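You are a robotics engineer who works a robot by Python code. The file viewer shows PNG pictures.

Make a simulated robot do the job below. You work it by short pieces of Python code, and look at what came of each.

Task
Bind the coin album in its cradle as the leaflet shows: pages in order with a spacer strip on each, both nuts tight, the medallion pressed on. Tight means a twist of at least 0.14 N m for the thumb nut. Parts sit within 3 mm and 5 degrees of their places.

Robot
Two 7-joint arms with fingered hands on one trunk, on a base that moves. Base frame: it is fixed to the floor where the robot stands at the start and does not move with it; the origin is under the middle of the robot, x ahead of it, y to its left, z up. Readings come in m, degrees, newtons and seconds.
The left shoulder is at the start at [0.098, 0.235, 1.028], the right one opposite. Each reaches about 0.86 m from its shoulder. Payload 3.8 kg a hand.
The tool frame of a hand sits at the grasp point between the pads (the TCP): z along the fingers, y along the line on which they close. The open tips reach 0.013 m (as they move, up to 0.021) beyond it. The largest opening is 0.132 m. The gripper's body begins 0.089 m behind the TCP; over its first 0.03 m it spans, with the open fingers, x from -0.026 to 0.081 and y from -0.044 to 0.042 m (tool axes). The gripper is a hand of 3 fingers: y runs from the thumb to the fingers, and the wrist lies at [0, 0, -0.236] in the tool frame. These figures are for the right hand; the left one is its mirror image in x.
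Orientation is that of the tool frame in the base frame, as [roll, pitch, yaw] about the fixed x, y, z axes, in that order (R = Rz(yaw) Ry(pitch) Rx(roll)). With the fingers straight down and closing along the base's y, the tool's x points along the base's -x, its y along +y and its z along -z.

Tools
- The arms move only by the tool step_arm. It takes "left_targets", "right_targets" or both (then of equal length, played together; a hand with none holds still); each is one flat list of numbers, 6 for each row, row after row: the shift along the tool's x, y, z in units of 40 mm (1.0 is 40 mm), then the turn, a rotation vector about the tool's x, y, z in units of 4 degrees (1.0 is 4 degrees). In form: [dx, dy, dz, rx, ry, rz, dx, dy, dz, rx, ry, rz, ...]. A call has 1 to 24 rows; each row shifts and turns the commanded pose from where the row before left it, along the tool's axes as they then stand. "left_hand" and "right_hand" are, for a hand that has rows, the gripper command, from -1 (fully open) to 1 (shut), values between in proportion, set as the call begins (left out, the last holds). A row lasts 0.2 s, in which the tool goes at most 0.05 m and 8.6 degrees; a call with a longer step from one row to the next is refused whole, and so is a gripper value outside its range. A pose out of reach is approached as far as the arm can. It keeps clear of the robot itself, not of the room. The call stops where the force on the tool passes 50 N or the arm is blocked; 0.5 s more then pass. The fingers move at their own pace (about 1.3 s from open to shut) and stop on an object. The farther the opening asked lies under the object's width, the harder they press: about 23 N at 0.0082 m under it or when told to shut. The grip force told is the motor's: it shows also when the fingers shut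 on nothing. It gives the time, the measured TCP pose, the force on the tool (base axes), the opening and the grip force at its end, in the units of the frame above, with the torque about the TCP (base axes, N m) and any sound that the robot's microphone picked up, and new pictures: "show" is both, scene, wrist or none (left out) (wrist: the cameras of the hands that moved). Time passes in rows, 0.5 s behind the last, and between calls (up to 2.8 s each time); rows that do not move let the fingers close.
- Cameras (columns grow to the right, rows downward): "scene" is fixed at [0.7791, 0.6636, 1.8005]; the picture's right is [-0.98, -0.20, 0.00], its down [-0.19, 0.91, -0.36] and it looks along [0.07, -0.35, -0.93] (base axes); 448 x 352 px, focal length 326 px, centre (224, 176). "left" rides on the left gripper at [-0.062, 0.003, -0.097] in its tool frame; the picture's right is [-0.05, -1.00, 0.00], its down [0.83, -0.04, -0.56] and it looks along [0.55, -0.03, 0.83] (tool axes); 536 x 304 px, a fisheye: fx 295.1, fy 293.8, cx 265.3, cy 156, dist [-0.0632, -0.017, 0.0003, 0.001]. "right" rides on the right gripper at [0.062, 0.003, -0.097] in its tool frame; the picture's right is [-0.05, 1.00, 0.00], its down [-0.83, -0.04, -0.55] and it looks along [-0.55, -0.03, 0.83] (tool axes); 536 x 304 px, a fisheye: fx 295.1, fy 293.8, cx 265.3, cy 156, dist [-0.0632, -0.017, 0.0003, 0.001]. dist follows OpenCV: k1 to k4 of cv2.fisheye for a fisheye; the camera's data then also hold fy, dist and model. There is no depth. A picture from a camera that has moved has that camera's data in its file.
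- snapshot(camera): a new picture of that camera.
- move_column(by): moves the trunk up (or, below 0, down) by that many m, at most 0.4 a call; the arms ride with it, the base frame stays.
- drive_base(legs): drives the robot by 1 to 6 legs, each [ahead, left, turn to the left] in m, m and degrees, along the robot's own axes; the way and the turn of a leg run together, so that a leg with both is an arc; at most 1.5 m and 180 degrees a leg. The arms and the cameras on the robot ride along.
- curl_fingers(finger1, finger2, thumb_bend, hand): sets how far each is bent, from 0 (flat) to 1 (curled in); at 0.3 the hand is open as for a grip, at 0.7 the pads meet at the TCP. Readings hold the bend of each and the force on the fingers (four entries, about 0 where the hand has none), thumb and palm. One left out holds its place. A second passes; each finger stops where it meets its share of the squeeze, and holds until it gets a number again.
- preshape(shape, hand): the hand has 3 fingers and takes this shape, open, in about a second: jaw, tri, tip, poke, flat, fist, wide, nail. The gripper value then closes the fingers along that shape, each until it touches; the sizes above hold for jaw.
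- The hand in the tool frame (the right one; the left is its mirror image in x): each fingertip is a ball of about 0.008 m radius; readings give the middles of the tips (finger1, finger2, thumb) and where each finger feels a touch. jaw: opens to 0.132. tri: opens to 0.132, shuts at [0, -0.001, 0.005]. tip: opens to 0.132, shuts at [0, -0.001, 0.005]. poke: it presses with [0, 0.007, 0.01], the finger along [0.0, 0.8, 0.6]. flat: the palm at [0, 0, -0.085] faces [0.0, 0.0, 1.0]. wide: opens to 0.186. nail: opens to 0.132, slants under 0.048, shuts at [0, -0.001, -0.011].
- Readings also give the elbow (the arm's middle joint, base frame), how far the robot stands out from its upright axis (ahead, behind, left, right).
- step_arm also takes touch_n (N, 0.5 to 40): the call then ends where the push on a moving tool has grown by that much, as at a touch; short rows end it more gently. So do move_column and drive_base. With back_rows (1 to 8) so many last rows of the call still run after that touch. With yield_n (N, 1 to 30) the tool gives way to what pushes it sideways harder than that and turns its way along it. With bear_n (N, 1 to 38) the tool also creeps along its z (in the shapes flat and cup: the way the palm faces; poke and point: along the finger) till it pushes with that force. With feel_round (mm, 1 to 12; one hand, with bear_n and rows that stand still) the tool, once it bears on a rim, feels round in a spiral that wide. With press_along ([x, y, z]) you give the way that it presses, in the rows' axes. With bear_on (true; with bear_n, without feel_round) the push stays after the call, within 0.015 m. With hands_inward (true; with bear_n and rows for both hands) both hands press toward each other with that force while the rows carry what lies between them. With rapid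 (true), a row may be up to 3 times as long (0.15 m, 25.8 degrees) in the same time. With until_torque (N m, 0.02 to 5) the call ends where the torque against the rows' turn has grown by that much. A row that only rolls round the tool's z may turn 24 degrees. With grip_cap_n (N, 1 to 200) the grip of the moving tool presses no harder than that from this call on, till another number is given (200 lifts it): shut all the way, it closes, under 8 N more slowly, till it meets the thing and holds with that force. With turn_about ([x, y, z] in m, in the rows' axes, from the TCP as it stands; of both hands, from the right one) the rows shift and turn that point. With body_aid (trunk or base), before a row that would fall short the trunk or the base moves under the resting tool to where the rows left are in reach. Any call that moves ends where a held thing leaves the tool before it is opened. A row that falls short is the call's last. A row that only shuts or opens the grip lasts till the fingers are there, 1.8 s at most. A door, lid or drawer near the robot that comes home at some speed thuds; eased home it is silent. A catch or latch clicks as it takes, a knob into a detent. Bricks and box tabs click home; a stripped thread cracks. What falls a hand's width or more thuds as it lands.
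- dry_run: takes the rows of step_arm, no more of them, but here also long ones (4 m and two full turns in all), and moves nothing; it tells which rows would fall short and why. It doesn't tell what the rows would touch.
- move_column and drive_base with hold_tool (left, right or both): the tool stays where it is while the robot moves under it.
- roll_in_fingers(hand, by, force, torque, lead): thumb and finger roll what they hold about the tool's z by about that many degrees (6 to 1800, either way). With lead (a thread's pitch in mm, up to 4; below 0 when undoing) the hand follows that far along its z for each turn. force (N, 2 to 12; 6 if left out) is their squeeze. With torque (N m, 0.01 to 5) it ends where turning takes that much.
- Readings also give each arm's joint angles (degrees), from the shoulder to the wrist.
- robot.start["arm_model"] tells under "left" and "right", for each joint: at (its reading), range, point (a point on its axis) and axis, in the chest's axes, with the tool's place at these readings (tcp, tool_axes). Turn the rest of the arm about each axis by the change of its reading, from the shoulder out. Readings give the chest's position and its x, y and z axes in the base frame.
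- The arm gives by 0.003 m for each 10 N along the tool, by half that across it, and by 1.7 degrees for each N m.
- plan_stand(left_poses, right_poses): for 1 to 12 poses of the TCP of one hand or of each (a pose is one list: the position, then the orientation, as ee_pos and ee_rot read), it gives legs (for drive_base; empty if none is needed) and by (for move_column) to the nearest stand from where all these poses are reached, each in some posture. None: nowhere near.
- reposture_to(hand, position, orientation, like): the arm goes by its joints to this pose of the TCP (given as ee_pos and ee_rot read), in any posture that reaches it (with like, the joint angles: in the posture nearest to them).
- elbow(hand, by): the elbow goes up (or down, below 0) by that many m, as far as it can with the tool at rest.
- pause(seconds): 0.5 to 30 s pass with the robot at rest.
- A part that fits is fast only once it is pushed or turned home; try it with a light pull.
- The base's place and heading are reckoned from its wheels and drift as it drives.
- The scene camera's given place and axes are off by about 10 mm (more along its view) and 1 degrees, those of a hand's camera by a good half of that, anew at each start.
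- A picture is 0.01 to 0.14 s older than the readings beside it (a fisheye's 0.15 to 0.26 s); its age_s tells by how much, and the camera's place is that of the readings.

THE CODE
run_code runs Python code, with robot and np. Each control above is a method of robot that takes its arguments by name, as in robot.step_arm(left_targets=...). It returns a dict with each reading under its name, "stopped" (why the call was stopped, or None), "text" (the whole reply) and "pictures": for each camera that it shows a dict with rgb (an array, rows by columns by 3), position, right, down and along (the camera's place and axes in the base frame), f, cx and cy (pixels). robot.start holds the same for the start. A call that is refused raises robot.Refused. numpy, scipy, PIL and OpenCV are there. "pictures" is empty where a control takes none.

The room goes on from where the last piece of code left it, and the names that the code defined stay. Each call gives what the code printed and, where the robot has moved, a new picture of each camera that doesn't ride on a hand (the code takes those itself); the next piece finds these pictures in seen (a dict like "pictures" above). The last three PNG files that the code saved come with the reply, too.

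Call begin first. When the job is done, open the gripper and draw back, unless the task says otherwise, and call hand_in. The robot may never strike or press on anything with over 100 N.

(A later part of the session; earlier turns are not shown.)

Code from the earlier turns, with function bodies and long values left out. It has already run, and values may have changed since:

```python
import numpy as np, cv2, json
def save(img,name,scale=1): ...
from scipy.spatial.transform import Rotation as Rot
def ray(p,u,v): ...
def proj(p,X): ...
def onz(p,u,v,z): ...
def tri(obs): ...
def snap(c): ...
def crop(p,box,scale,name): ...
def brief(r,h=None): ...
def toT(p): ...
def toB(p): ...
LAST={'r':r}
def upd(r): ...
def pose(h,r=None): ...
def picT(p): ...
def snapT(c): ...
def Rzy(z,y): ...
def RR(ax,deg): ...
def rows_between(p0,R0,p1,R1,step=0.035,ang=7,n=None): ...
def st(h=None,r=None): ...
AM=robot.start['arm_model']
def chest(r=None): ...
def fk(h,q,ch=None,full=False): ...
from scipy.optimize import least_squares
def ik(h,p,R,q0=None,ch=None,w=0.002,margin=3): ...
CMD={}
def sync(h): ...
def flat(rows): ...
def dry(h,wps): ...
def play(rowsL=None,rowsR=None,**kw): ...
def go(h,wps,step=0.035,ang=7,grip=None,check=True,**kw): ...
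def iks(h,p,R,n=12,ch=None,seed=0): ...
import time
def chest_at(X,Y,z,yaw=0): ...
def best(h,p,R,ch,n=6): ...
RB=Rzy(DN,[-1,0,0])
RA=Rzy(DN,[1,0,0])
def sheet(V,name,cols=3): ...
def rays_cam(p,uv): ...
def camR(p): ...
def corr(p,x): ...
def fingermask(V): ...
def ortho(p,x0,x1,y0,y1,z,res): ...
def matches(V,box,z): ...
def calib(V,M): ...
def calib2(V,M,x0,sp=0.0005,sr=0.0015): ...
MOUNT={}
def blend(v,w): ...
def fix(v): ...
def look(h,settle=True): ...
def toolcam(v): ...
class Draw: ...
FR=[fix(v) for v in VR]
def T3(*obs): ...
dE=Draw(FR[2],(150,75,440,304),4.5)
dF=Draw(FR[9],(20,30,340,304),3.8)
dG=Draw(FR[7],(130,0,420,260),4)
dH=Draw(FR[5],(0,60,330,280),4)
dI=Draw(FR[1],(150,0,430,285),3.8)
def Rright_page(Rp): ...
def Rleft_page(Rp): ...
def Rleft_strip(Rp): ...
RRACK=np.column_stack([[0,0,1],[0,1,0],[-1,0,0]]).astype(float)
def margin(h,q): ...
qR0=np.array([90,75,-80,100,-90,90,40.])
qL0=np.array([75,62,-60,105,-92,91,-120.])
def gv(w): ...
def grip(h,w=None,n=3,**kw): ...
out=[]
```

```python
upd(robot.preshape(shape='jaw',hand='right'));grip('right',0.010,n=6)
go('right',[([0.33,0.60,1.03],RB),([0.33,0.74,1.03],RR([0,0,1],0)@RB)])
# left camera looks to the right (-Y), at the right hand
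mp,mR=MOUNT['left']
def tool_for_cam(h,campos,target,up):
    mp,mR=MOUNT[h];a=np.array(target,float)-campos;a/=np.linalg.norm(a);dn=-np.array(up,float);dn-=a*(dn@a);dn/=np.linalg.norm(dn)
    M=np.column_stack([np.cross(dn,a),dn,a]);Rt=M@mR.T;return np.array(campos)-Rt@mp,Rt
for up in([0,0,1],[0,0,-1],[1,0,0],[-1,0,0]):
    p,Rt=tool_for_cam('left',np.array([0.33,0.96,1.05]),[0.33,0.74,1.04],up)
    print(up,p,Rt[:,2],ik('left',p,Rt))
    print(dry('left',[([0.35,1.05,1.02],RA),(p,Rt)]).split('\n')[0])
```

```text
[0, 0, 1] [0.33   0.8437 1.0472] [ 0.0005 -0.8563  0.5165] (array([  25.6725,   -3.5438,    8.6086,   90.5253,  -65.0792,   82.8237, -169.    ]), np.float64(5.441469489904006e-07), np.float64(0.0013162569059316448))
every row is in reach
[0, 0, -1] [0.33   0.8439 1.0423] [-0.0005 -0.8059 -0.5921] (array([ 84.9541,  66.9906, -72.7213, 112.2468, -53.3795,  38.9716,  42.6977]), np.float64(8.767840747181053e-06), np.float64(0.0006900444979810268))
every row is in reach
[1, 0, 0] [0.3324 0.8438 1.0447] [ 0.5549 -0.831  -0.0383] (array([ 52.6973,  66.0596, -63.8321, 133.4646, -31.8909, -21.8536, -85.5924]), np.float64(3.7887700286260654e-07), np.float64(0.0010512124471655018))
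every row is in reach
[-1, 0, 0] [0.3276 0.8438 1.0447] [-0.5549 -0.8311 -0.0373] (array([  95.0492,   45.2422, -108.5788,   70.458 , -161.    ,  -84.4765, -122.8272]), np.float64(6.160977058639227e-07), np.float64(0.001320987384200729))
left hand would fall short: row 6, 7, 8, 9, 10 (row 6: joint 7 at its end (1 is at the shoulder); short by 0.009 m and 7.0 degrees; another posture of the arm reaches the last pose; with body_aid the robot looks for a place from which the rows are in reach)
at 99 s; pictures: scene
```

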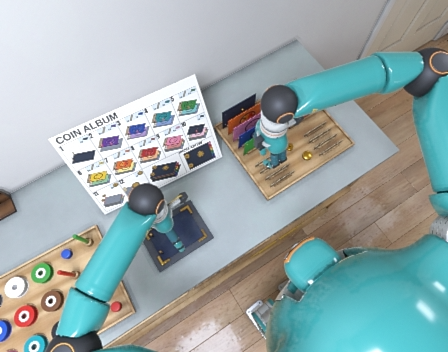

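```python
p,Rt=tool_for_cam('left',np.array([0.33,0.93,1.03]),[0.33,0.74,1.03],[0,0,-1])
print(p,Rt)
go('left',[([0.35,1.0,1.02],RA),([0.33,0.9,1.03],Rt),(p,Rt)]);st()
def profile(v,h,x=0.012,res=0.00015):
    P,Rm=pose(h);ys=np.arange(-0.07,0.07,res);zs=np.arange(-0.06,0.025,res)
    Z,Y=np.meshgrid(zs,ys,indexing='ij');G=P+Y[...,None]*Rm[:,1]+Z[...,None]*Rm[:,2]+x*Rm[:,0]
    uv=proj(v,G).astype(np.float32);im=cv2.remap(v['rgb'],uv[...,0],uv[...,1],cv2.INTER_CUBIC).copy()
    for y in np.arange(-0.07,0.07,0.01): cv2.line(im,(int((y+.07)/res),0),(int((y+.07)/res),im.shape[0]),(255,255,0) if abs(y)>1e-6 else (255,0,0),1)
    for z in np.arange(-0.06,0.025,0.01): cv2.line(im,(0,int((z+.06)/res)),(im.shape[1],int((z+.06)/res)),(255,255,0) if abs(z)>1e-6 else (255,0,0),1)
    for t in LAST['r'][h+'_fingertips']: cv2.circle(im,(int((t[1]+.07)/res),int((t[2]+.06)/res)),int(.008/res),(255,0,255),1)
    return im
v=look('left');save(v['rgb'],'a.png',2);save(profile(v,'right',-0.006),'b.png')
```

```text
[0.33   0.8137 1.0276] [[-0.0519 -0.9987 -0.0005]
 [-0.5541  0.0292 -0.8319]
 [ 0.8308 -0.0429 -0.5549]]
left p [0.3298 0.8145 1.0293] z [-0.002 -0.835 -0.55 ] y [-0.999  0.03  -0.042] F [ 0.2 -0.1  0.5] w 0.132 gf 0.1 q [86.0, 63.0, -77.1, 111.5, -52.4, 32.5, 41.0] stop: None
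right p [0.3306 0.7372 1.0297] z [ 0.    -0.002 -1.   ] y [-1.    -0.003  0.   ] F [ 0.5 -0.8 -0.1] w 0.0093 gf 0.1 q [103.9, 52.2, -77.5, 104.5, -76.8, 87.8, 73.7] stop: None
at 107 s; pictures: scene, a.png, b.png
```

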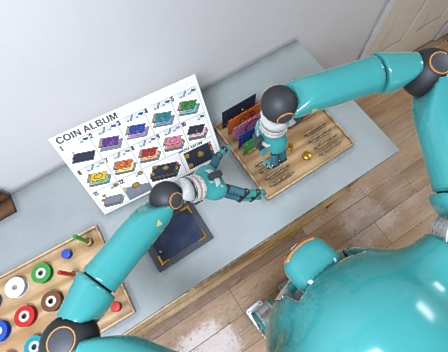

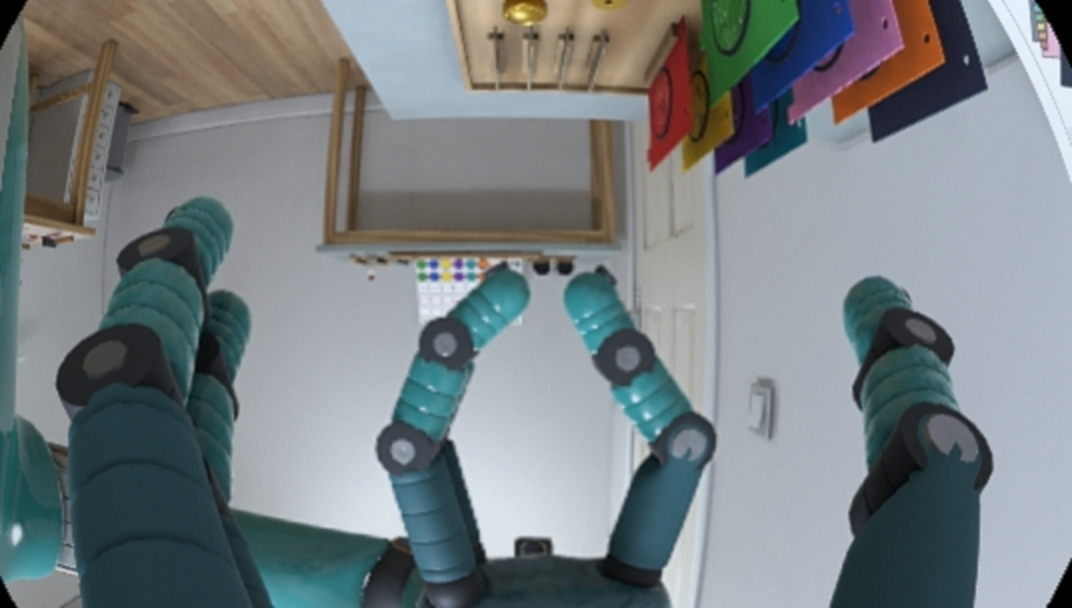

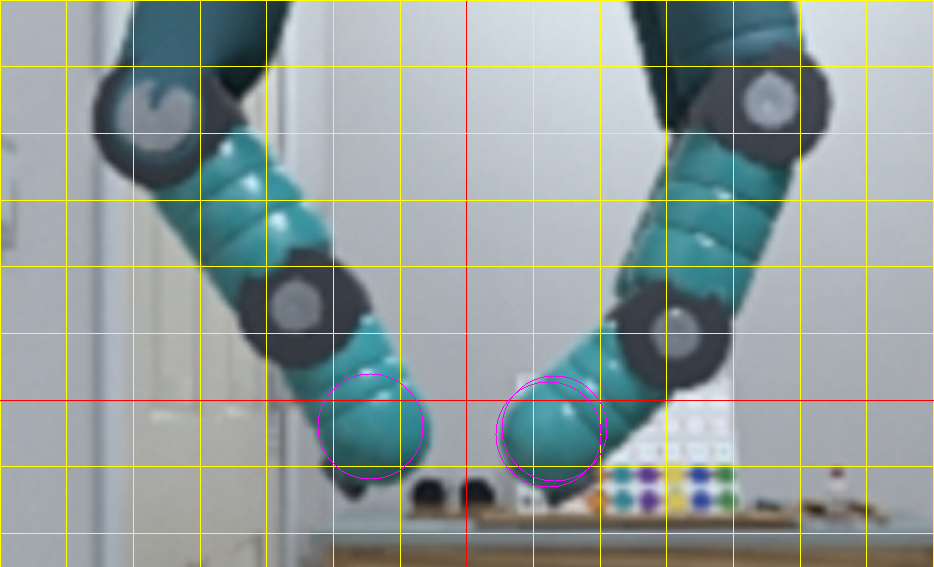

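```python
out=[]
for w in(0.096,0.112,0.026,0.002):
    r=grip('right',w,n=7);v=look('left');print(w,r['right_width'],r['right_bend'],r['right_fingertips'])
    out.append(cv2.resize(profile(v,'right',-0.006),None,fx=.7,fy=.7,interpolation=cv2.INTER_AREA))
save(np.vstack([np.hstack(out[:2]),np.hstack(out[2:])]),'a.png')
```

```text
0.096 0.095 [0.41, 0.41, 0.42] [[0.0118, 0.0568, 0.0046], [-0.0122, 0.0561, 0.0048], [-0.0001, -0.057, 0.0039]]
0.112 0.1107 [0.36, 0.36, 0.37] [[0.0124, 0.0636, 0.0059], [-0.0118, 0.0633, 0.005], [0.0005, -0.0644, 0.0037]]
0.026 0.0255 [0.62, 0.62, 0.62] [[0.012, 0.021, 0.0055], [-0.0124, 0.0202, 0.0051], [0.0, -0.0226, 0.0043]]
0.002 0.0 [0.73, 0.73, 0.71] [[0.0114, 0.0023, 0.0041], [-0.0128, 0.0026, 0.0041], [0.0, -0.0018, 0.0025]]
at 120 s; pictures: scene, a.png
```

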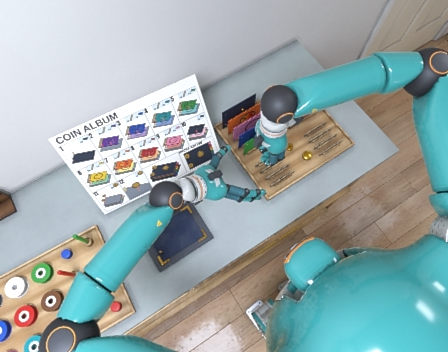

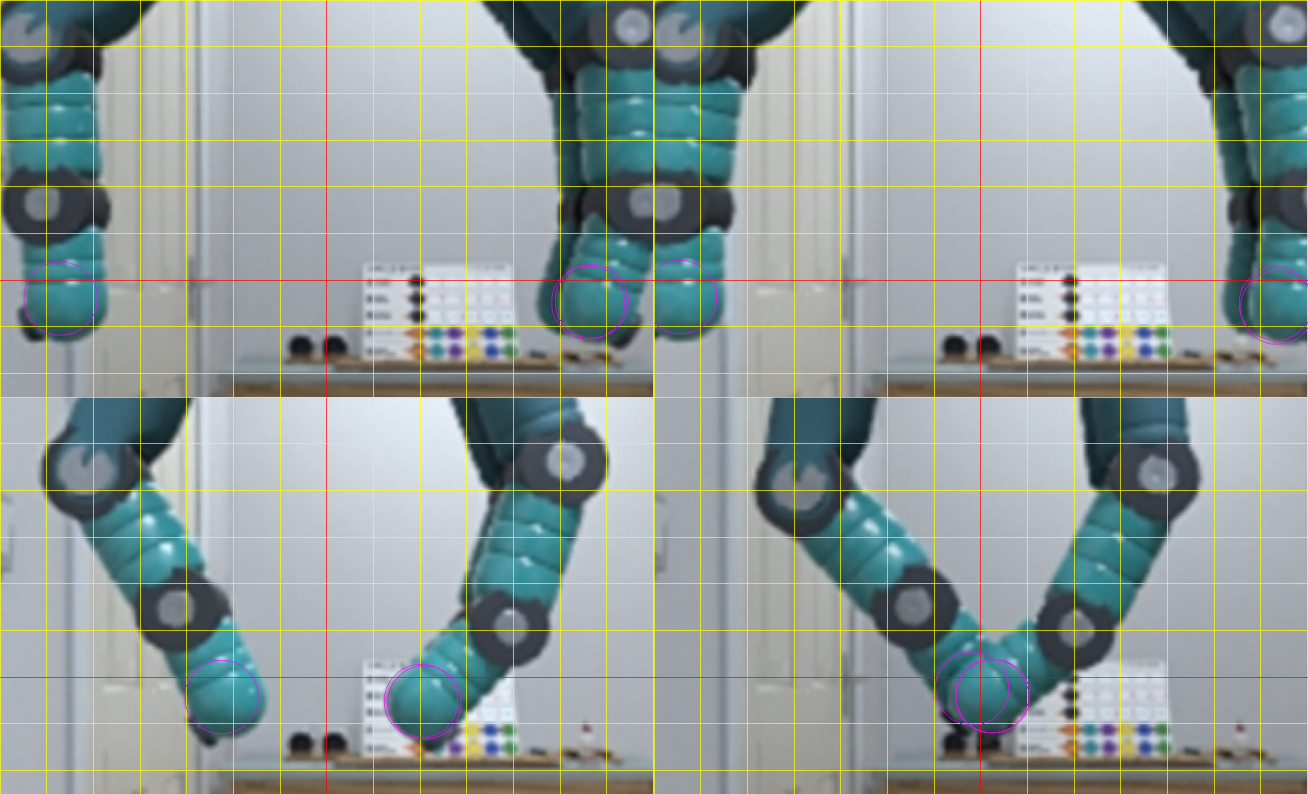

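```python
grip('right',0.008,n=3)
RHO=RR([0,0,1],-50)@RR([0,1,0],45)@RRACK; CHO=np.array([0.33,0.85,0.96])
v_,u_,n_=RHO.T
RHO_R=Rright_page(RHO); PHO_R=CHO+0.0475*v_-0.03*u_
RHO_L=Rleft_page(RHO); PHO_L=CHO+0.026*u_+0.003*n_
RHO_S=Rzy(-n_,u_)
print(PHO_R,PHO_L)
go('left',[([0.33,0.92,1.05],None),([0.32,1.02,1.02],RA)])
go('left',[(PHO_L+0.07*n_,RHO_L)])
go('right',[(PHO_R+0.04*v_,RHO_R),(PHO_R,RHO_R)]);st()
print(dry('left',[(PHO_L,RHO_L)]))
print(dry('left',[(PHO_R-0.008*v_+0.09*n_,RHO_S),(PHO_R-0.008*v_+0.003*n_,RHO_S)]))
L=look('left');R=look('right');save(np.vstack([L['rgb'],R['rgb']]),'a.png',1.7)
```

```text
[0.3286 0.805  0.9936] [0.3486 0.8683 0.9621]
left p [0.3169 0.9066 1.0138] z [ 0.454 -0.543 -0.706] y [ 0.455 -0.54   0.708] F [-0.4  0.4  0.1] w 0.132 gf 0.1 q [65.1, 70.2, -50.9, 138.1, -117.8, 57.1, -142.3] stop: None
right p [0.3271 0.8051 0.9934] z [-0.461  0.538 -0.706] y [-0.456  0.539  0.708] F [-0.6 -0.1  0.3] w 0.0082 gf 0.0 q [87.8, 46.7, -73.3, 81.1, -45.8, 79.2, 95.8] stop: None
every row is in reach
left fingertips at the last pose, as now bent (base frame): [[0.847, 0.305, 1.012], [0.871, 0.303, 1.012], [0.869, 0.41, 0.907]]
every row is in reach
left fingertips at the last pose, as now bent (base frame): [[0.878, 0.318, 0.996], [0.88, 0.335, 0.979], [0.731, 0.341, 0.989]]
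at 136 s; pictures: scene, a.png
```

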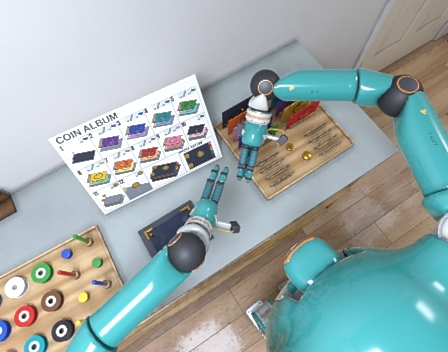

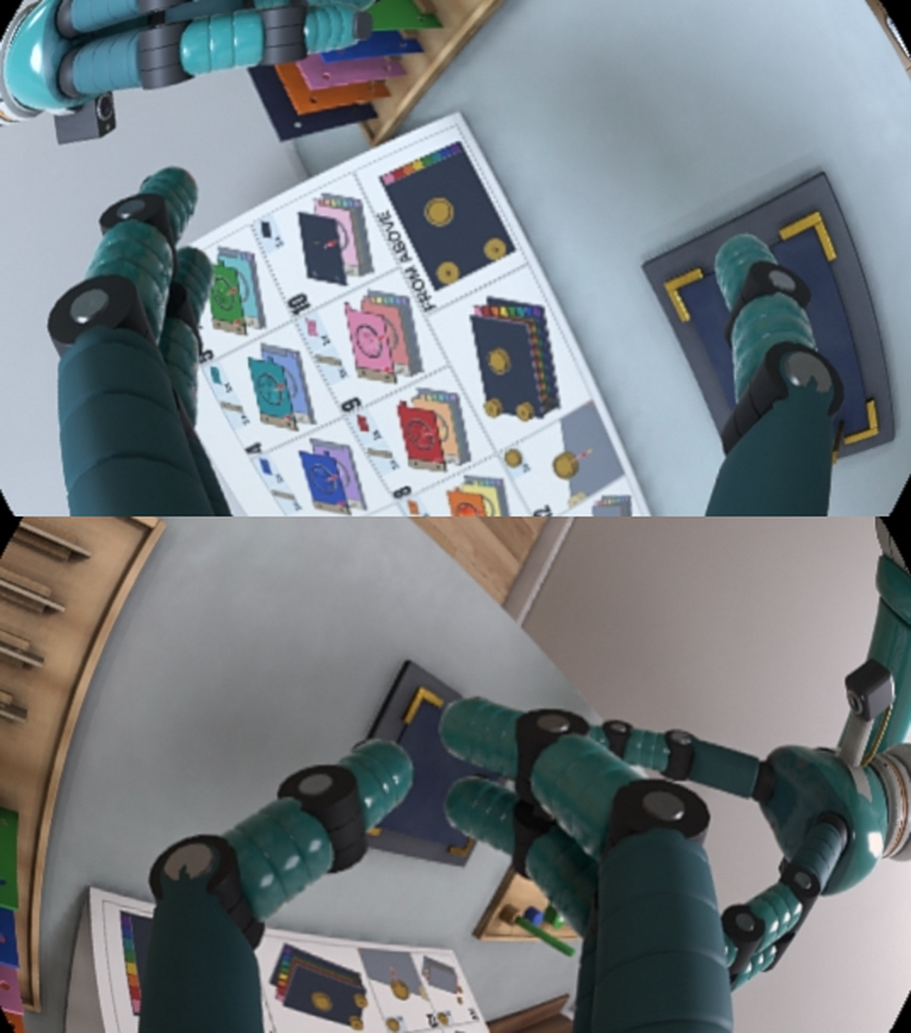

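```python
def settle(h,p,Rm,n=2,tol=0.0007,atol=0.3):
    p=np.array(p,float)
    for i in range(n+1):
        v=look(h);pm,Rmm=v['tool'];e=p-pm;a=Rot.from_matrix(Rm@Rmm.T).as_rotvec()
        if (np.linalg.norm(e)<tol and np.degrees(np.linalg.norm(a))<atol) or i==n: break
        CMD[h]=(pm,Rmm);go(h,[(p,Rm)],check=False,step=0.01)
    CMD[h]=(pm,Rmm);v['err']=(e*1000).round(1),np.degrees(a).round(2)
    return v
RT=RR([0,0,1],-1.2);RPICK=RT@RB;UT=RT[:,1]
PAGES={'red':(0.4345,0.4838),'yellow':(0.4650,0.4834),'purple':(0.4957,0.4830),'teal':(0.5269,0.4825),
       'green':(0.4372,0.6572),'blue':(0.4682,0.6568),'pink':(0.4995,0.6565),'orange':(0.5305,0.6563),'cover':(0.5645,0.6575)}
def ptop(nm): return np.array([*PAGES[nm],0.907 if nm=='cover' else 0.9012])
go('right',[(PHO_R+0.04*v_,RHO_R),([0.38,0.62,1.03],RPICK),(ptop('purple')-0.03*UT+[0,0,0.08],RPICK),(ptop('purple')-0.03*UT+[0,0,0.025],RPICK)])
v=settle('right',ptop('purple')-0.03*UT+[0,0,0.025],RPICK);print(v['err']);st('right');print(v['tips'])
d=Draw(v,(130,20,410,304),3.5)
for nm in PAGES:
    d.line([ptop(nm)-0.065*UT,ptop(nm)+0.065*UT],(255,255,255))
d.save('a.png')
```

```text
(array([-0.3, -0.1,  0.3]), array([ 0.08, -0.1 , -0.06]))
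right p [0.4952 0.4533 0.9258] z [-0.002 -0.002 -1.   ] y [-1.     0.021  0.002] F [ 0.1 -0.6 -0.4] w 0.0082 gf 0.1 q [86.2, 57.4, -78.1, 54.0, -83.4, 83.4, 15.1] stop: None
[[ 0.0121  0.011   0.0046]
 [-0.0107  0.0115  0.0051]
 [-0.0003 -0.013   0.004 ]]
at 143 s; pictures: scene, a.png
```

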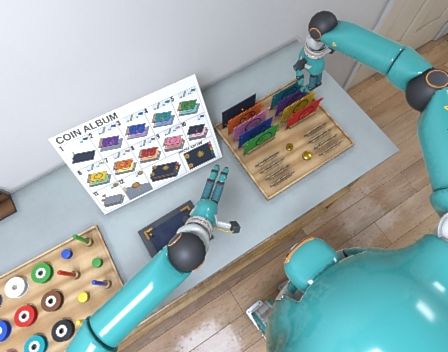

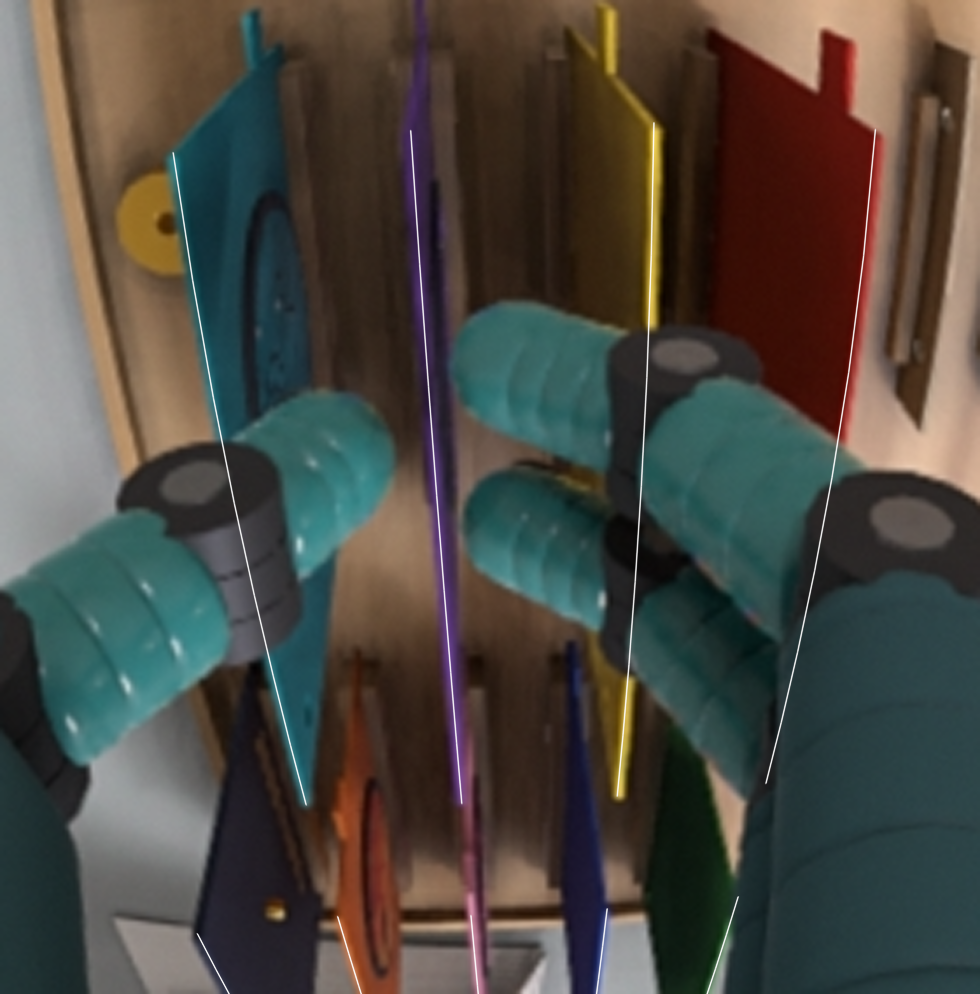

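```python
def fing(h): r=LAST['r'];print(h,'w',r[h+'_width'],'gf',r[h+'_finger_force'],'ff',r[h+'_finger forces'],'tips',r[h+'_fingertips'],'F',toT(r[h+'_contact_force']).round(1))
pg=ptop('purple')-0.03*UT+[0,0,-0.0005]
r=go('right',[(pg,RPICK)],step=0.005,touch_n=3,check=False);st('right');fing('right')
v1=look('right');print(v1['tool'][0]-pg)
r=grip('right',None,n=4);fing('right');print(r['text'])
v2=look('right')
save(np.hstack([Draw(v,(150,20,390,304),2.6).im for v in(v1,v2)]),'a.png')
```

```text
right p [0.4954 0.4533 0.9013] z [ 0.004  0.005 -1.   ] y [-1.     0.021 -0.003] F [-0.4 -0.1  1.4] w 0.0082 gf 0.1 q [83.8, 56.6, -78.2, 53.5, -83.7, 80.7, 14.8] stop: None
right w 0.0082 gf 0.1 ff [0.9, 0.1, 0.0, 0.1, 0.0, 0.0] tips [[0.0121, 0.011, 0.0046], [-0.0107, 0.0115, 0.0051], [-0.0003, -0.013, 0.004]] F [-0.4 -0.1  1.4]
[-0.0004 -0.0003 -0.0003]
right w 0.0002 gf 23.0 ff [11.7, 9.8, 0.0, 0.0, 19.6, 0.0] tips [[0.0113, 0.0059, 0.0049], [-0.0121, 0.0062, 0.004], [-0.0004, -0.0056, 0.0022]] F [-0.1 -0.3  1. ]
clock: 146.3
left_ee_pos: [0.8687, 0.4096, 1.0137]
left_ee_rot: [134.8, 0.0, -5.5]
left_contact_force: [0.5, 0.1, -0.5]
left_mean force: [-0.17, 0.02, -0.19]
left_wrist_torque: [0.01, 0.02, 0.01]
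left_width: 0.132
left_finger_force: 0.1
left_shape: jaw
left_bend: [0.3, 0.3, 0.3]
left_finger forces: [0.0, 0.0, 0.0, 0.0, 0.1, 0.0]
left_fingertips: [[-0.0117, 0.0741, 0.0047], [0.0119, 0.0745, 0.0044], [0.0006, -0.0755, 0.0034]]
left_joint angles: [65.0, 70.1, -51.0, 138.0, -117.9, 57.0, -142.4]
left_elbow: [1.0356, 0.8323, 1.1542]
right_ee_pos: [0.6702, -0.0355, 0.9013]
right_ee_rot: [-179.9, 0.3, -136.7]
right_contact_force: [-0.3, -0.1, 1.0]
right_mean force: [0.35, -0.04, 1.78]
right_wrist_torque: [0.09, 0.05, 0.02]
right_width: 0.0002
right_finger_force: 23.0
right_shape: jaw
right_bend: [0.71, 0.71, 0.71]
right_finger forces: [11.7, 9.8, 0.0, 0.0, 19.6, 0.0]
right_fingertips: [[0.0113, 0.0059, 0.0049], [-0.0121, 0.0062, 0.004], [-0.0004, -0.0056, 0.0022]]
right_touch: [[0.0122, 0.0006, 0.0035], [-0.0117, 0.0013, 0.0045], [-0.0006, -0.0014, 0.0032]]
right_joint angles: [83.9, 56.6, -78.2, 53.4, -83.6, 80.8, 14.8]
right_elbow: [0.4347, 0.1432, 1.1814]
right joints allow a turn about the tool's z of: [160.0, -180.0]
trunk travel left (down, up): [-0.475, 0.006]
robot x, y, heading: [0.5218, 0.6498, -45.8]
stands out: [0.646, 0.28, 0.56, 0.485]
chest position: [0.5176, 0.659, 1.1786]
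chest axes: [[0.6892, -0.7083, -0.1526], [0.7167, 0.6974, -0.0001], [0.1065, -0.1093, 0.9883]]
at 147 s; pictures: scene, a.png
```

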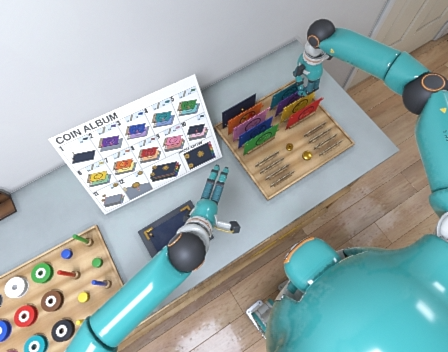

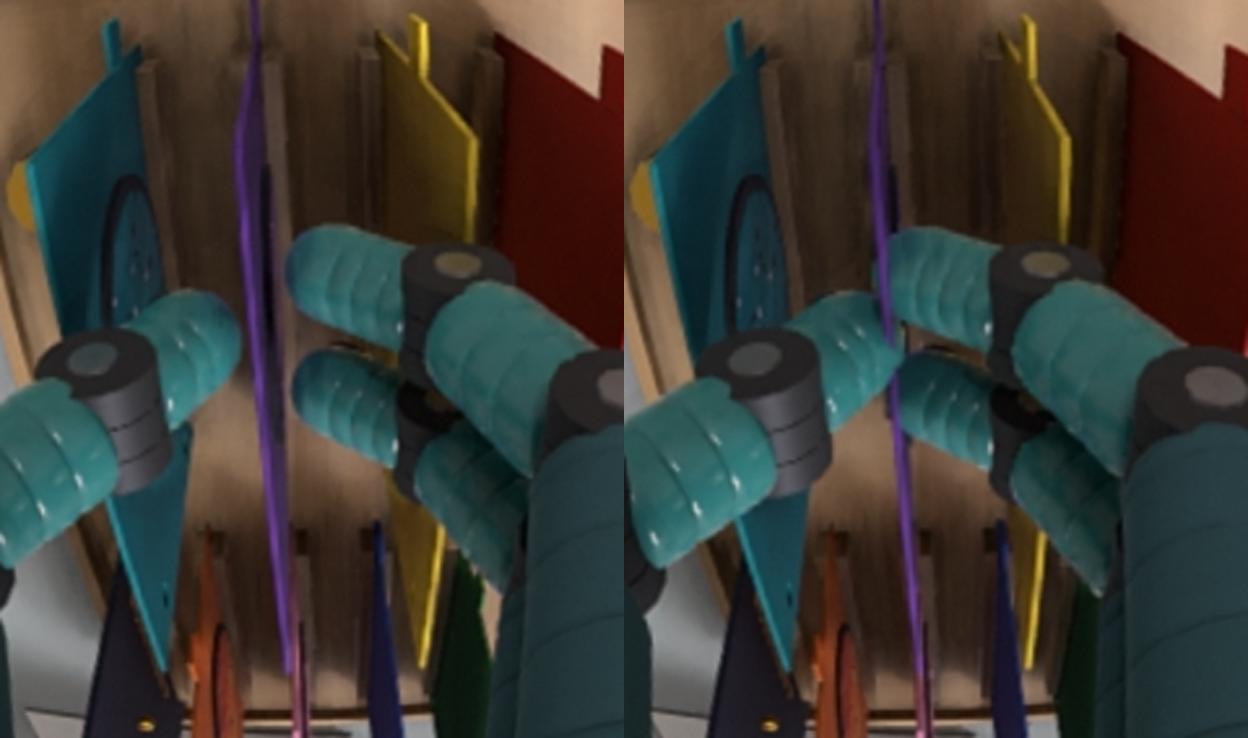

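```python
r=go('right',[(pg+[0,0,0.02],RPICK)],step=0.004,check=False);fing('right');print(r['right_touch'])
v1=look('right')
r=go('right',[(pg+[0,0,0.125],RPICK)],step=0.015,check=False);fing('right');print(r['right_touch'])
v2=look('right')
save(np.hstack([Draw(v,(150,0,390,304),2.4).im for v in(v1,v2)]),'a.png')
```

```text
right w 0.0002 gf 22.8 ff [10.2, 9.8, 0.0, 0.1, 20.0, 0.0] tips [[0.0113, 0.0059, 0.0049], [-0.0121, 0.0062, 0.004], [-0.0004, -0.0056, 0.0022]] F [ 0.2 -0.1 -0.1]
[[0.011, 0.0008, 0.0037], [-0.0122, 0.0004, 0.0043], [-0.0003, 0.0, 0.0039]]
right w 0.0002 gf 23.1 ff [10.2, 10.1, 0.0, 0.0, 20.4, 0.0] tips [[0.0113, 0.0059, 0.0049], [-0.0121, 0.0062, 0.004], [-0.0004, -0.0056, 0.0022]] F [-0.1  0.4 -0.1]
[[0.0112, 0.0009, 0.0039], [-0.0118, 0.0006, 0.0031], [-0.0003, -0.001, 0.0044]]
at 151 s; pictures: scene, a.png
```

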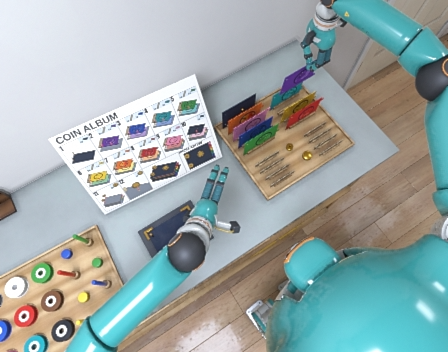

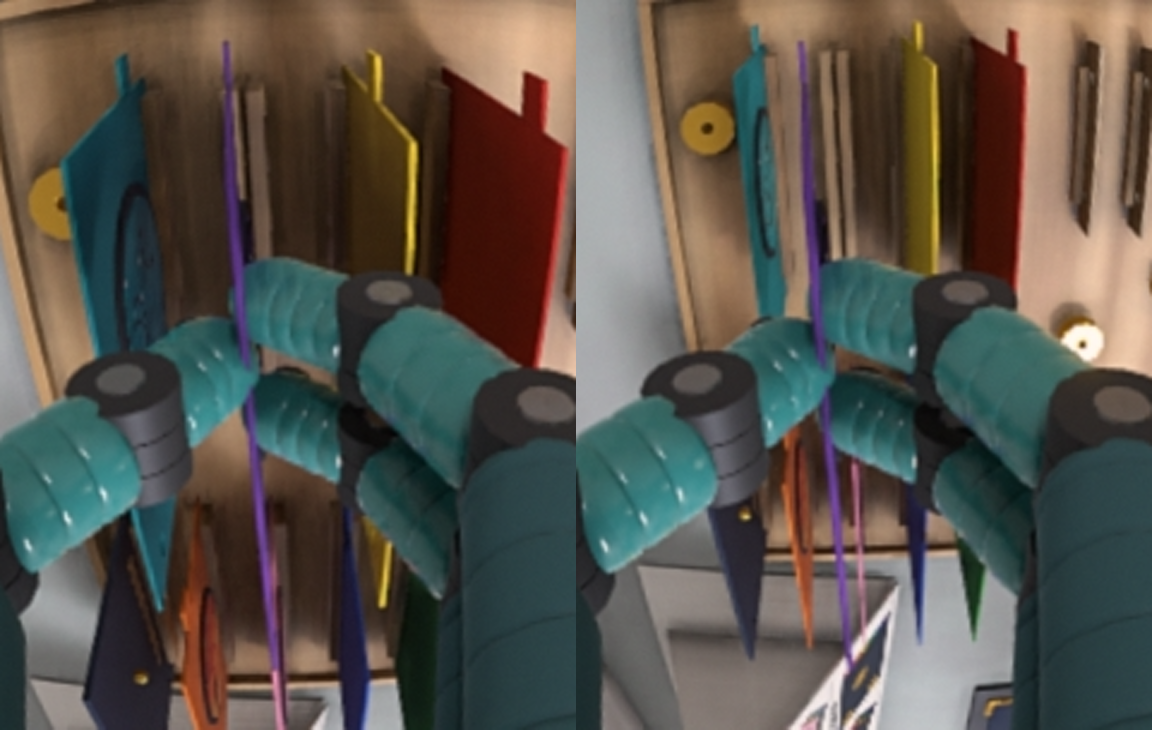

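```python
r=go('right',[([0.40,0.60,1.05],RPICK),(PHO_R+0.08*v_,RHO_R),(PHO_R,RHO_R)],step=0.025,ang=5);fing('right');st()
R=look('right');L=look('left',False)
save(L['rgb'],'a.png',2.4);save(R['rgb'],'b.png',1.6)
```

```text
right w 0.0002 gf 22.8 ff [10.0, 10.5, 0.0, 0.0, 20.5, 0.0] tips [[0.0113, 0.0059, 0.0049], [-0.0121, 0.0062, 0.004], [-0.0004, -0.0056, 0.0022]] F [ 0.2 -0.5 -0.1]
left p [0.3168 0.9066 1.0137] z [ 0.454 -0.542 -0.707] y [ 0.455 -0.541  0.707] F [-0.2 -0.1  0. ] w 0.132 gf 0.0 q [65.0, 70.1, -51.0, 138.0, -117.9, 57.0, -142.4] stop: None
right p [0.3275 0.804  0.992 ] z [-0.451  0.547 -0.706] y [-0.458  0.537  0.708] F [ 0.2 -0.5 -0.1] w 0.0002 gf 22.8 q [87.8, 47.5, -74.1, 82.0, -45.4, 77.8, 95.1] stop: None
at 158 s; pictures: scene, a.png, b.png
```

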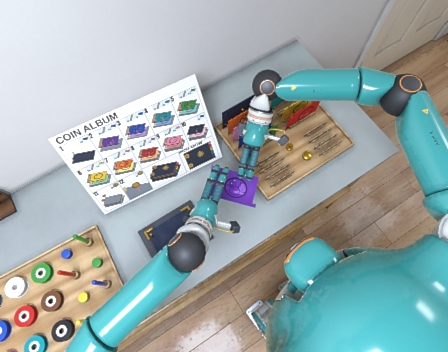

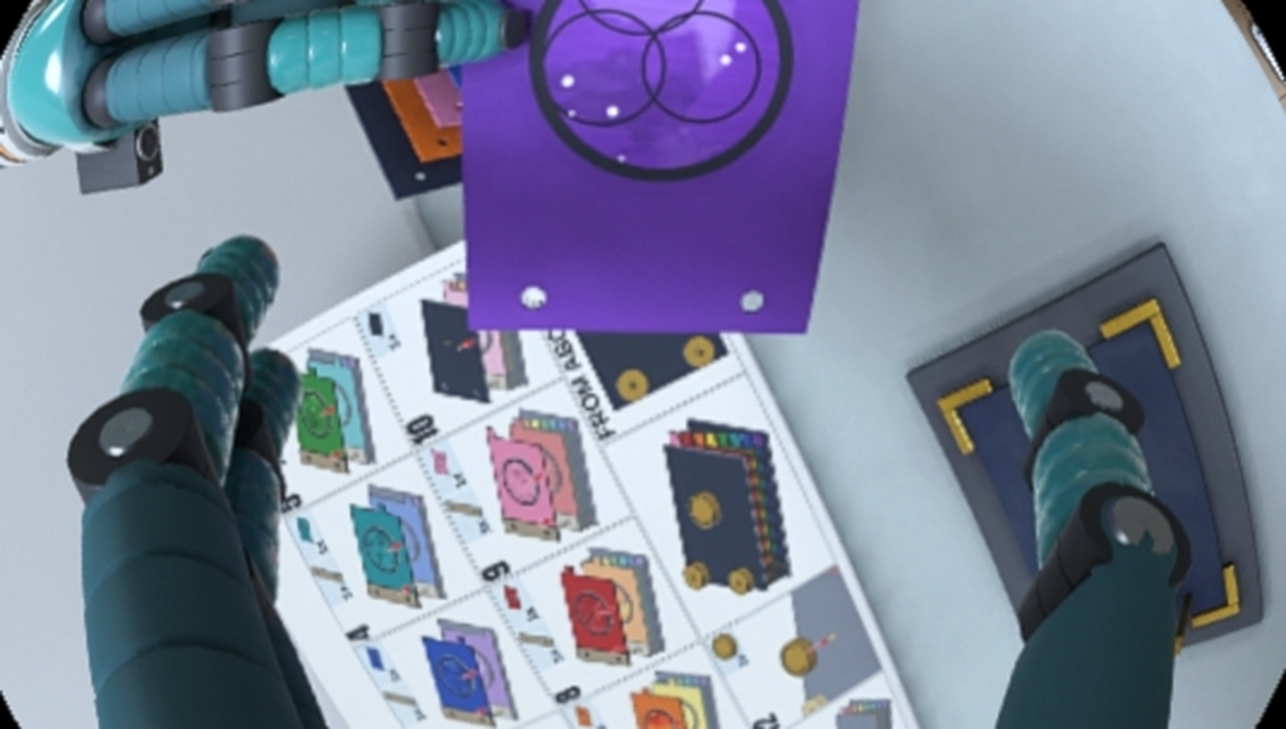

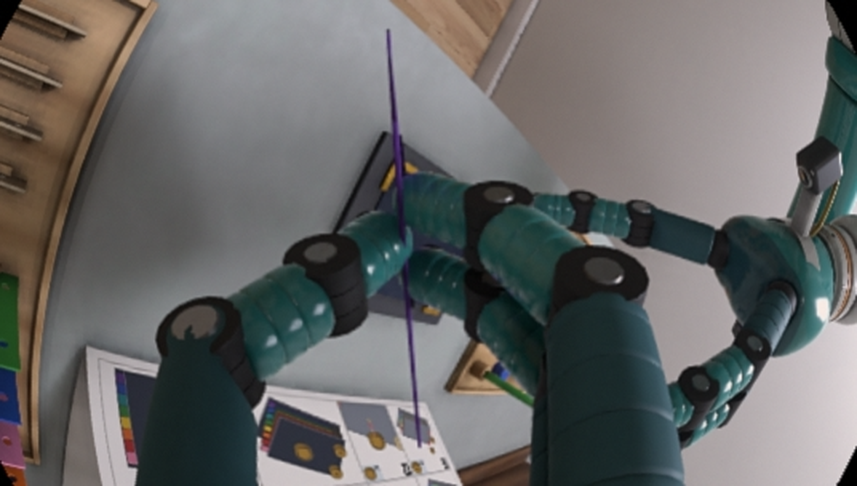

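```python
from scipy.ndimage import map_coordinates, gaussian_filter
PAGE=dict(hv=0.048,hu=0.065,t=0.0015,holes=[(0.03,0.056),(-0.03,0.056)],rh=0.0032)
def model_pts(M,sides='TBH',ds=0.0025):
    P=[];N=[];K=[];hv,hu=M['hv'],M['hu']
    for u in np.arange(-hu+.002,hu-.001,ds):
        if 'T' in sides: P.append([1,u/hu]);N.append([1,0]);K.append(-1)
        if 'B' in sides: P.append([-1,u/hu]);N.append([-1,0]);K.append(-1)
    for v in np.arange(-hv+.002,hv-.001,ds):
        if 'H' in sides: P.append([v/hv,1]);N.append([0,1]);K.append(-1)
        if 'E' in sides: P.append([v/hv,-1]);N.append([0,-1]);K.append(-1)
    for k in range(len(M['holes'])):
        for a in np.arange(0,2*np.pi,np.pi/10): P.append([np.cos(a),np.sin(a)]);N.append([-np.cos(a),-np.sin(a)]);K.append(k)
    return np.array(P,float),np.array(N,float),np.array(K)
def model3d(M,P,N,K,c,Rp,campos):
    Q=P*np.array([M['hv'],M['hu']])
    for k,hh in enumerate(M['holes']): Q[K==k]=np.array(hh)+P[K==k]*M['rh']
    X=c+Q[:,:1]*Rp[:,0]+Q[:,1:]*Rp[:,1];Nw=N[:,:1]*Rp[:,0]+N[:,1:]*Rp[:,1]
    side=np.where(((campos-X)*Nw).sum(1)>0,-1,1)*np.sign((campos-c)@Rp[:,2])
    return X+side[:,None]*M['t']/2*Rp[:,2],Nw
def samp(im,uv): return np.stack([map_coordinates(im[...,k],[uv[...,1],uv[...,0]],order=1,mode='nearest') for k in range(3)],-1)
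def chroma(c): c=c+12;return c/np.linalg.norm(c,axis=-1,keepdims=True)
def fitplate(cam,M,c0,R0,sides='TBH',ranges=(14,8,4,2.5,2),sp=0.005,sr=4,free=(),ref=None,mask=None,ctol=0.12,holes_from=2,vtol=0.6):
    im=gaussian_filter(cam['rgb'].astype(float),(0.6,0.6,0));P,N,K=model_pts(M,sides);cp=cam['position'];H,W=im.shape[:2]
    sp=np.ones(3)*sp;sr=np.radians(np.ones(3)*sr)
    def unpack(x):
        m=dict(M)
        for i,f in enumerate(free):
            if f=='uh': m['holes']=[(a,b+x[6+i]) for a,b in M['holes']]
            else: m[f]=M[f]+x[6+i]
        return m,c0+R0@x[:3],R0@Rot.from_rotvec(x[3:6]).as_matrix()
    x=np.zeros(6+len(free))
    for it,Rg in enumerate(ranges):
        m,c,Rp=unpack(x);X,Nw=model3d(m,P,N,K,c,Rp,cp);uv=proj(cam,X)
        tg=proj(cam,X+np.cross(Rp[:,2],Nw)*1e-4)-uv;tg/=np.linalg.norm(tg,axis=1,keepdims=True);nn=np.stack([-tg[:,1],tg[:,0]],1)
        nn*=np.sign(((proj(cam,X+Nw*1e-4)-uv)*nn).sum(1))[:,None]
        ok=(uv[:,0]>4)&(uv[:,0]<W-5)&(uv[:,1]>3)&(uv[:,1]<H-4)
        if it<holes_from: ok&=K<0
        if mask is not None: ok&=map_coordinates(mask,[uv[:,1],uv[:,0]],order=0,mode='nearest')>0
        rf=ref if ref is not None else np.median(samp(im,proj(cam,X-Nw*min(0.007,m['hu']*.8,m['hv']*.8)))[ok&(K<0)],0)
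        s=np.arange(-Rg,Rg+.01,0.25);pr=lambda o:samp(im,uv[:,None]+(s+o)[None,:,None]*nn[:,None])
        g=np.linalg.norm(pr(.7)-pr(-.7),axis=-1);ci=pr(-2.2);co=pr(2.2)
        sim=lambda cc:np.exp(-(np.linalg.norm(chroma(cc)-chroma(rf),axis=-1)/ctol)**2-(np.log((cc.sum(-1)+30)/(rf.sum()+30))/vtol)**2)
        sc=np.minimum(g,40+0.1*g)*sim(ci)*(1-0.7*sim(co))*np.exp(-0.5*(s/(Rg*1.2))**2)
        j=sc.argmax(1);ar=np.arange(len(j));w=np.exp(-0.5*((s[None]-s[j][:,None])/1.0)**2)*g**2
        for _ in range(3):
            so=(w*s).sum(1)/np.maximum(w.sum(1),1e-9);w=np.exp(-0.5*((s[None]-so[:,None])/1.0)**2)*g**2
        ok&=sc[ar,j]>4;tgt=uv+so[:,None]*nn
        def res(x):
            m,c,Rp=unpack(x);X,_=model3d(m,P,N,K,c,Rp,cp);e=((proj(cam,X)-tgt)*nn).sum(1)[ok]/max(0.3,Rg/8)
            return np.r_[np.sign(e)*np.sqrt(np.log1p(e**2)),x[:3]/sp,x[3:6]/sr,x[6:]/0.002]
        so_=least_squares(res,x,x_scale=0.001);x=so_.x
    m,c,Rp=unpack(x);X,_=model3d(m,P,N,K,c,Rp,cp);e=((proj(cam,X)-tgt)*nn).sum(1);inl=ok&(abs(e)<0.8)
    sd=np.sqrt(np.diag(np.linalg.inv(so_.jac.T@so_.jac)))
    return dict(c=c,R=Rp,M=m,x=x,n=int(inl.sum()),nh=[int((inl&(K==k)).sum()) for k in range(len(M['holes']))],tot=int(ok.sum()),rms=float(np.sqrt((e[inl]**2).mean())),tgt=tgt[ok],inl=inl[ok],ref=rf,sd=sd)
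def frep(f): print('fit d(mm)',(f['x'][:3]*1000).round(1),'deg',np.degrees(f['x'][3:6]).round(1),'extra',(f['x'][6:]*1000).round(2),'inl',f['n'],'/',f['tot'],f['nh'],'rms %.2f'%f['rms'],'sd',(f['sd'][:3]*1000).round(1),np.degrees(f['sd'][3:6]).round(1))
def holes3(f): return np.array([f['c']+a*f['R'][:,0]+b*f['R'][:,1] for a,b in f['M']['holes']])
def drawplate(d,f,cam=None,col=(255,255,255)):
    M=f['M'];c=f['c'];v,u,n=f['R'].T
    d.line([c+a*M['hv']*v+b*M['hu']*u for a,b in((1,1),(1,-1),(-1,-1),(-1,1))],col,True,16,cam)
    for hh in holes3(f): d.circ(hh,M['rh'],n,col,cam)
def drawpts(d,f):
    for t,i in zip(f['tgt'],f['inl']): cv2.circle(d.im,tuple((d.px(t)*16).astype(int)),20,(0,255,0) if i else (255,0,0),-1,cv2.LINE_AA,4)
def page_guess(R,off=-0.03,tilt=-4,hv=0.048):
    P,Rm=R['tool'];Rp=np.column_stack([-Rm[:,2],-Rm[:,0],Rm[:,1]]);Rp=Rp@RR([0,1,0],tilt)
    return P+0.0035*Rm[:,2]-(hv-0.005)*Rp[:,0]-off*Rp[:,1],Rp
c0,R0=page_guess(R)
f=fitplate(L,PAGE,c0,R0,free=('hv','uh','rh'));frep(f)
d=Draw(L,(150,0,400,160),4);drawplate(d,f);drawpts(d,f);d.save('a.png')
d=Draw(R,(190,0,330,304),2.5);drawplate(d,f);d.save('b.png')
P,Rm=R['tool'];print(Rm.T@(f['c']-P),Rm.T@f['R'])
```

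```text
fit d(mm) [ 2.1 -1.6 -0. ] deg [-1.  -0.5  0.6] extra [-0.27 -1.01  0.04] inl 144 / 144 [20, 20] rms 0.22 sd [0.1 0.2 0.4] [0.3 0.2 0.1]
[-0.0284 -0.0029  0.0443] [[-0.0109 -0.9998 -0.0172]
 [ 0.0786 -0.018   0.9967]
 [-0.9968  0.0095  0.0788]]
at 158 s; pictures: a.png, b.png
```

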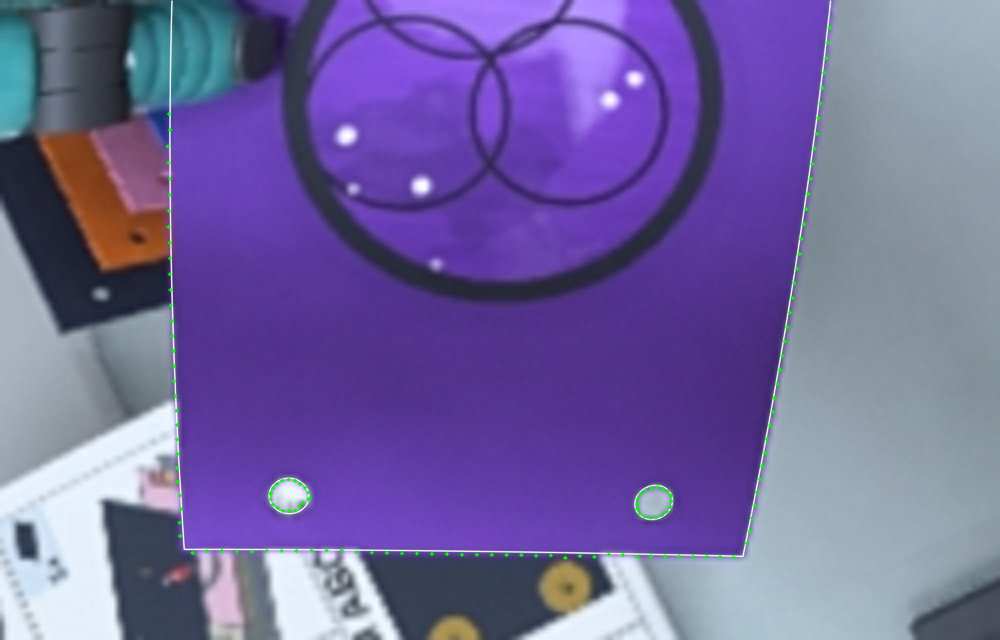

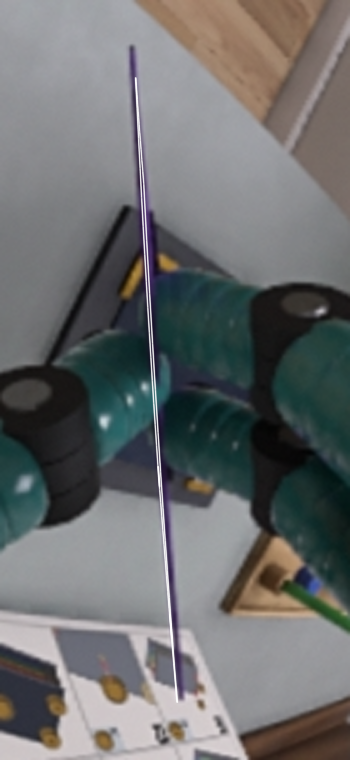

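```python
PAGE=dict(hv=0.0478,hu=0.065,t=0.0015,holes=[(0.03,0.055),(-0.03,0.055)],rh=0.00325)
def left_target(f,uo=0.025,zo=0.003): return f['c']+uo*f['R'][:,1]+zo*f['R'][:,2],Rleft_page(f['R'])
def intool(v,f): P,Rm=v['tool'];return Rm.T@(f['c']-P),Rm.T@f['R']
f=fitplate(L,PAGE,f['c'],f['R'],ranges=(4,2.5,2));frep(f)
pt,Rt=left_target(f);CMD['left']=L['tool']
go('left',[(pt+0.02*f['R'][:,2],Rt)],step=0.015,grip=gv(0.118))
L=look('left');f=fitplate(L,PAGE,f['c'],f['R']);frep(f);pt,Rt=left_target(f);CMD['left']=L['tool']
go('left',[(pt,Rt)],step=0.006,touch_n=3)
L=look('left');f=fitplate(L,PAGE,f['c'],f['R']);frep(f);print(intool(L,f));fing('left')
R=look('right',False)
d=Draw(L,None,2.2);drawplate(d,f);drawpts(d,f);d.save('a.png');save(R['rgb'],'b.png',1.8)
```

```text
fit d(mm) [-0.   0.1 -0.3] deg [ 0. -0. -0.] extra [] inl 144 / 144 [20, 20] rms 0.22 sd [0.1 0.1 0.1] [0.2 0.2 0.1]
fit d(mm) [0.5 0.9 0. ] deg [ 0.  -0.3 -0.1] extra [] inl 142 / 147 [18, 20] rms 0.24 sd [0.1 0.1 0.1] [0.1 0.1 0.1]
fit d(mm) [ 0.4  0.1 -0.6] deg [ 0.4 -0.1 -0.1] extra [] inl 144 / 149 [17, 18] rms 0.27 sd [0.  0.1 0. ] [0.1 0.1 0. ]
(array([-0.024 , -0.0009,  0.0023]), array([[-0.0041,  1.    , -0.0022],
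       [ 1.    ,  0.0041, -0.0017],
       [-0.0017, -0.0022, -1.    ]]))
left w 0.117 gf 0.1 ff [0.1, 0.1, 0.0, 0.0, 0.0, 0.0] tips [[-0.0117, 0.0678, 0.0059], [0.0124, 0.0668, 0.0056], [0.0, -0.0687, 0.0045]] F [ 0.6 -0.3 -0.6]
at 161 s; pictures: scene, a.png, b.png
```

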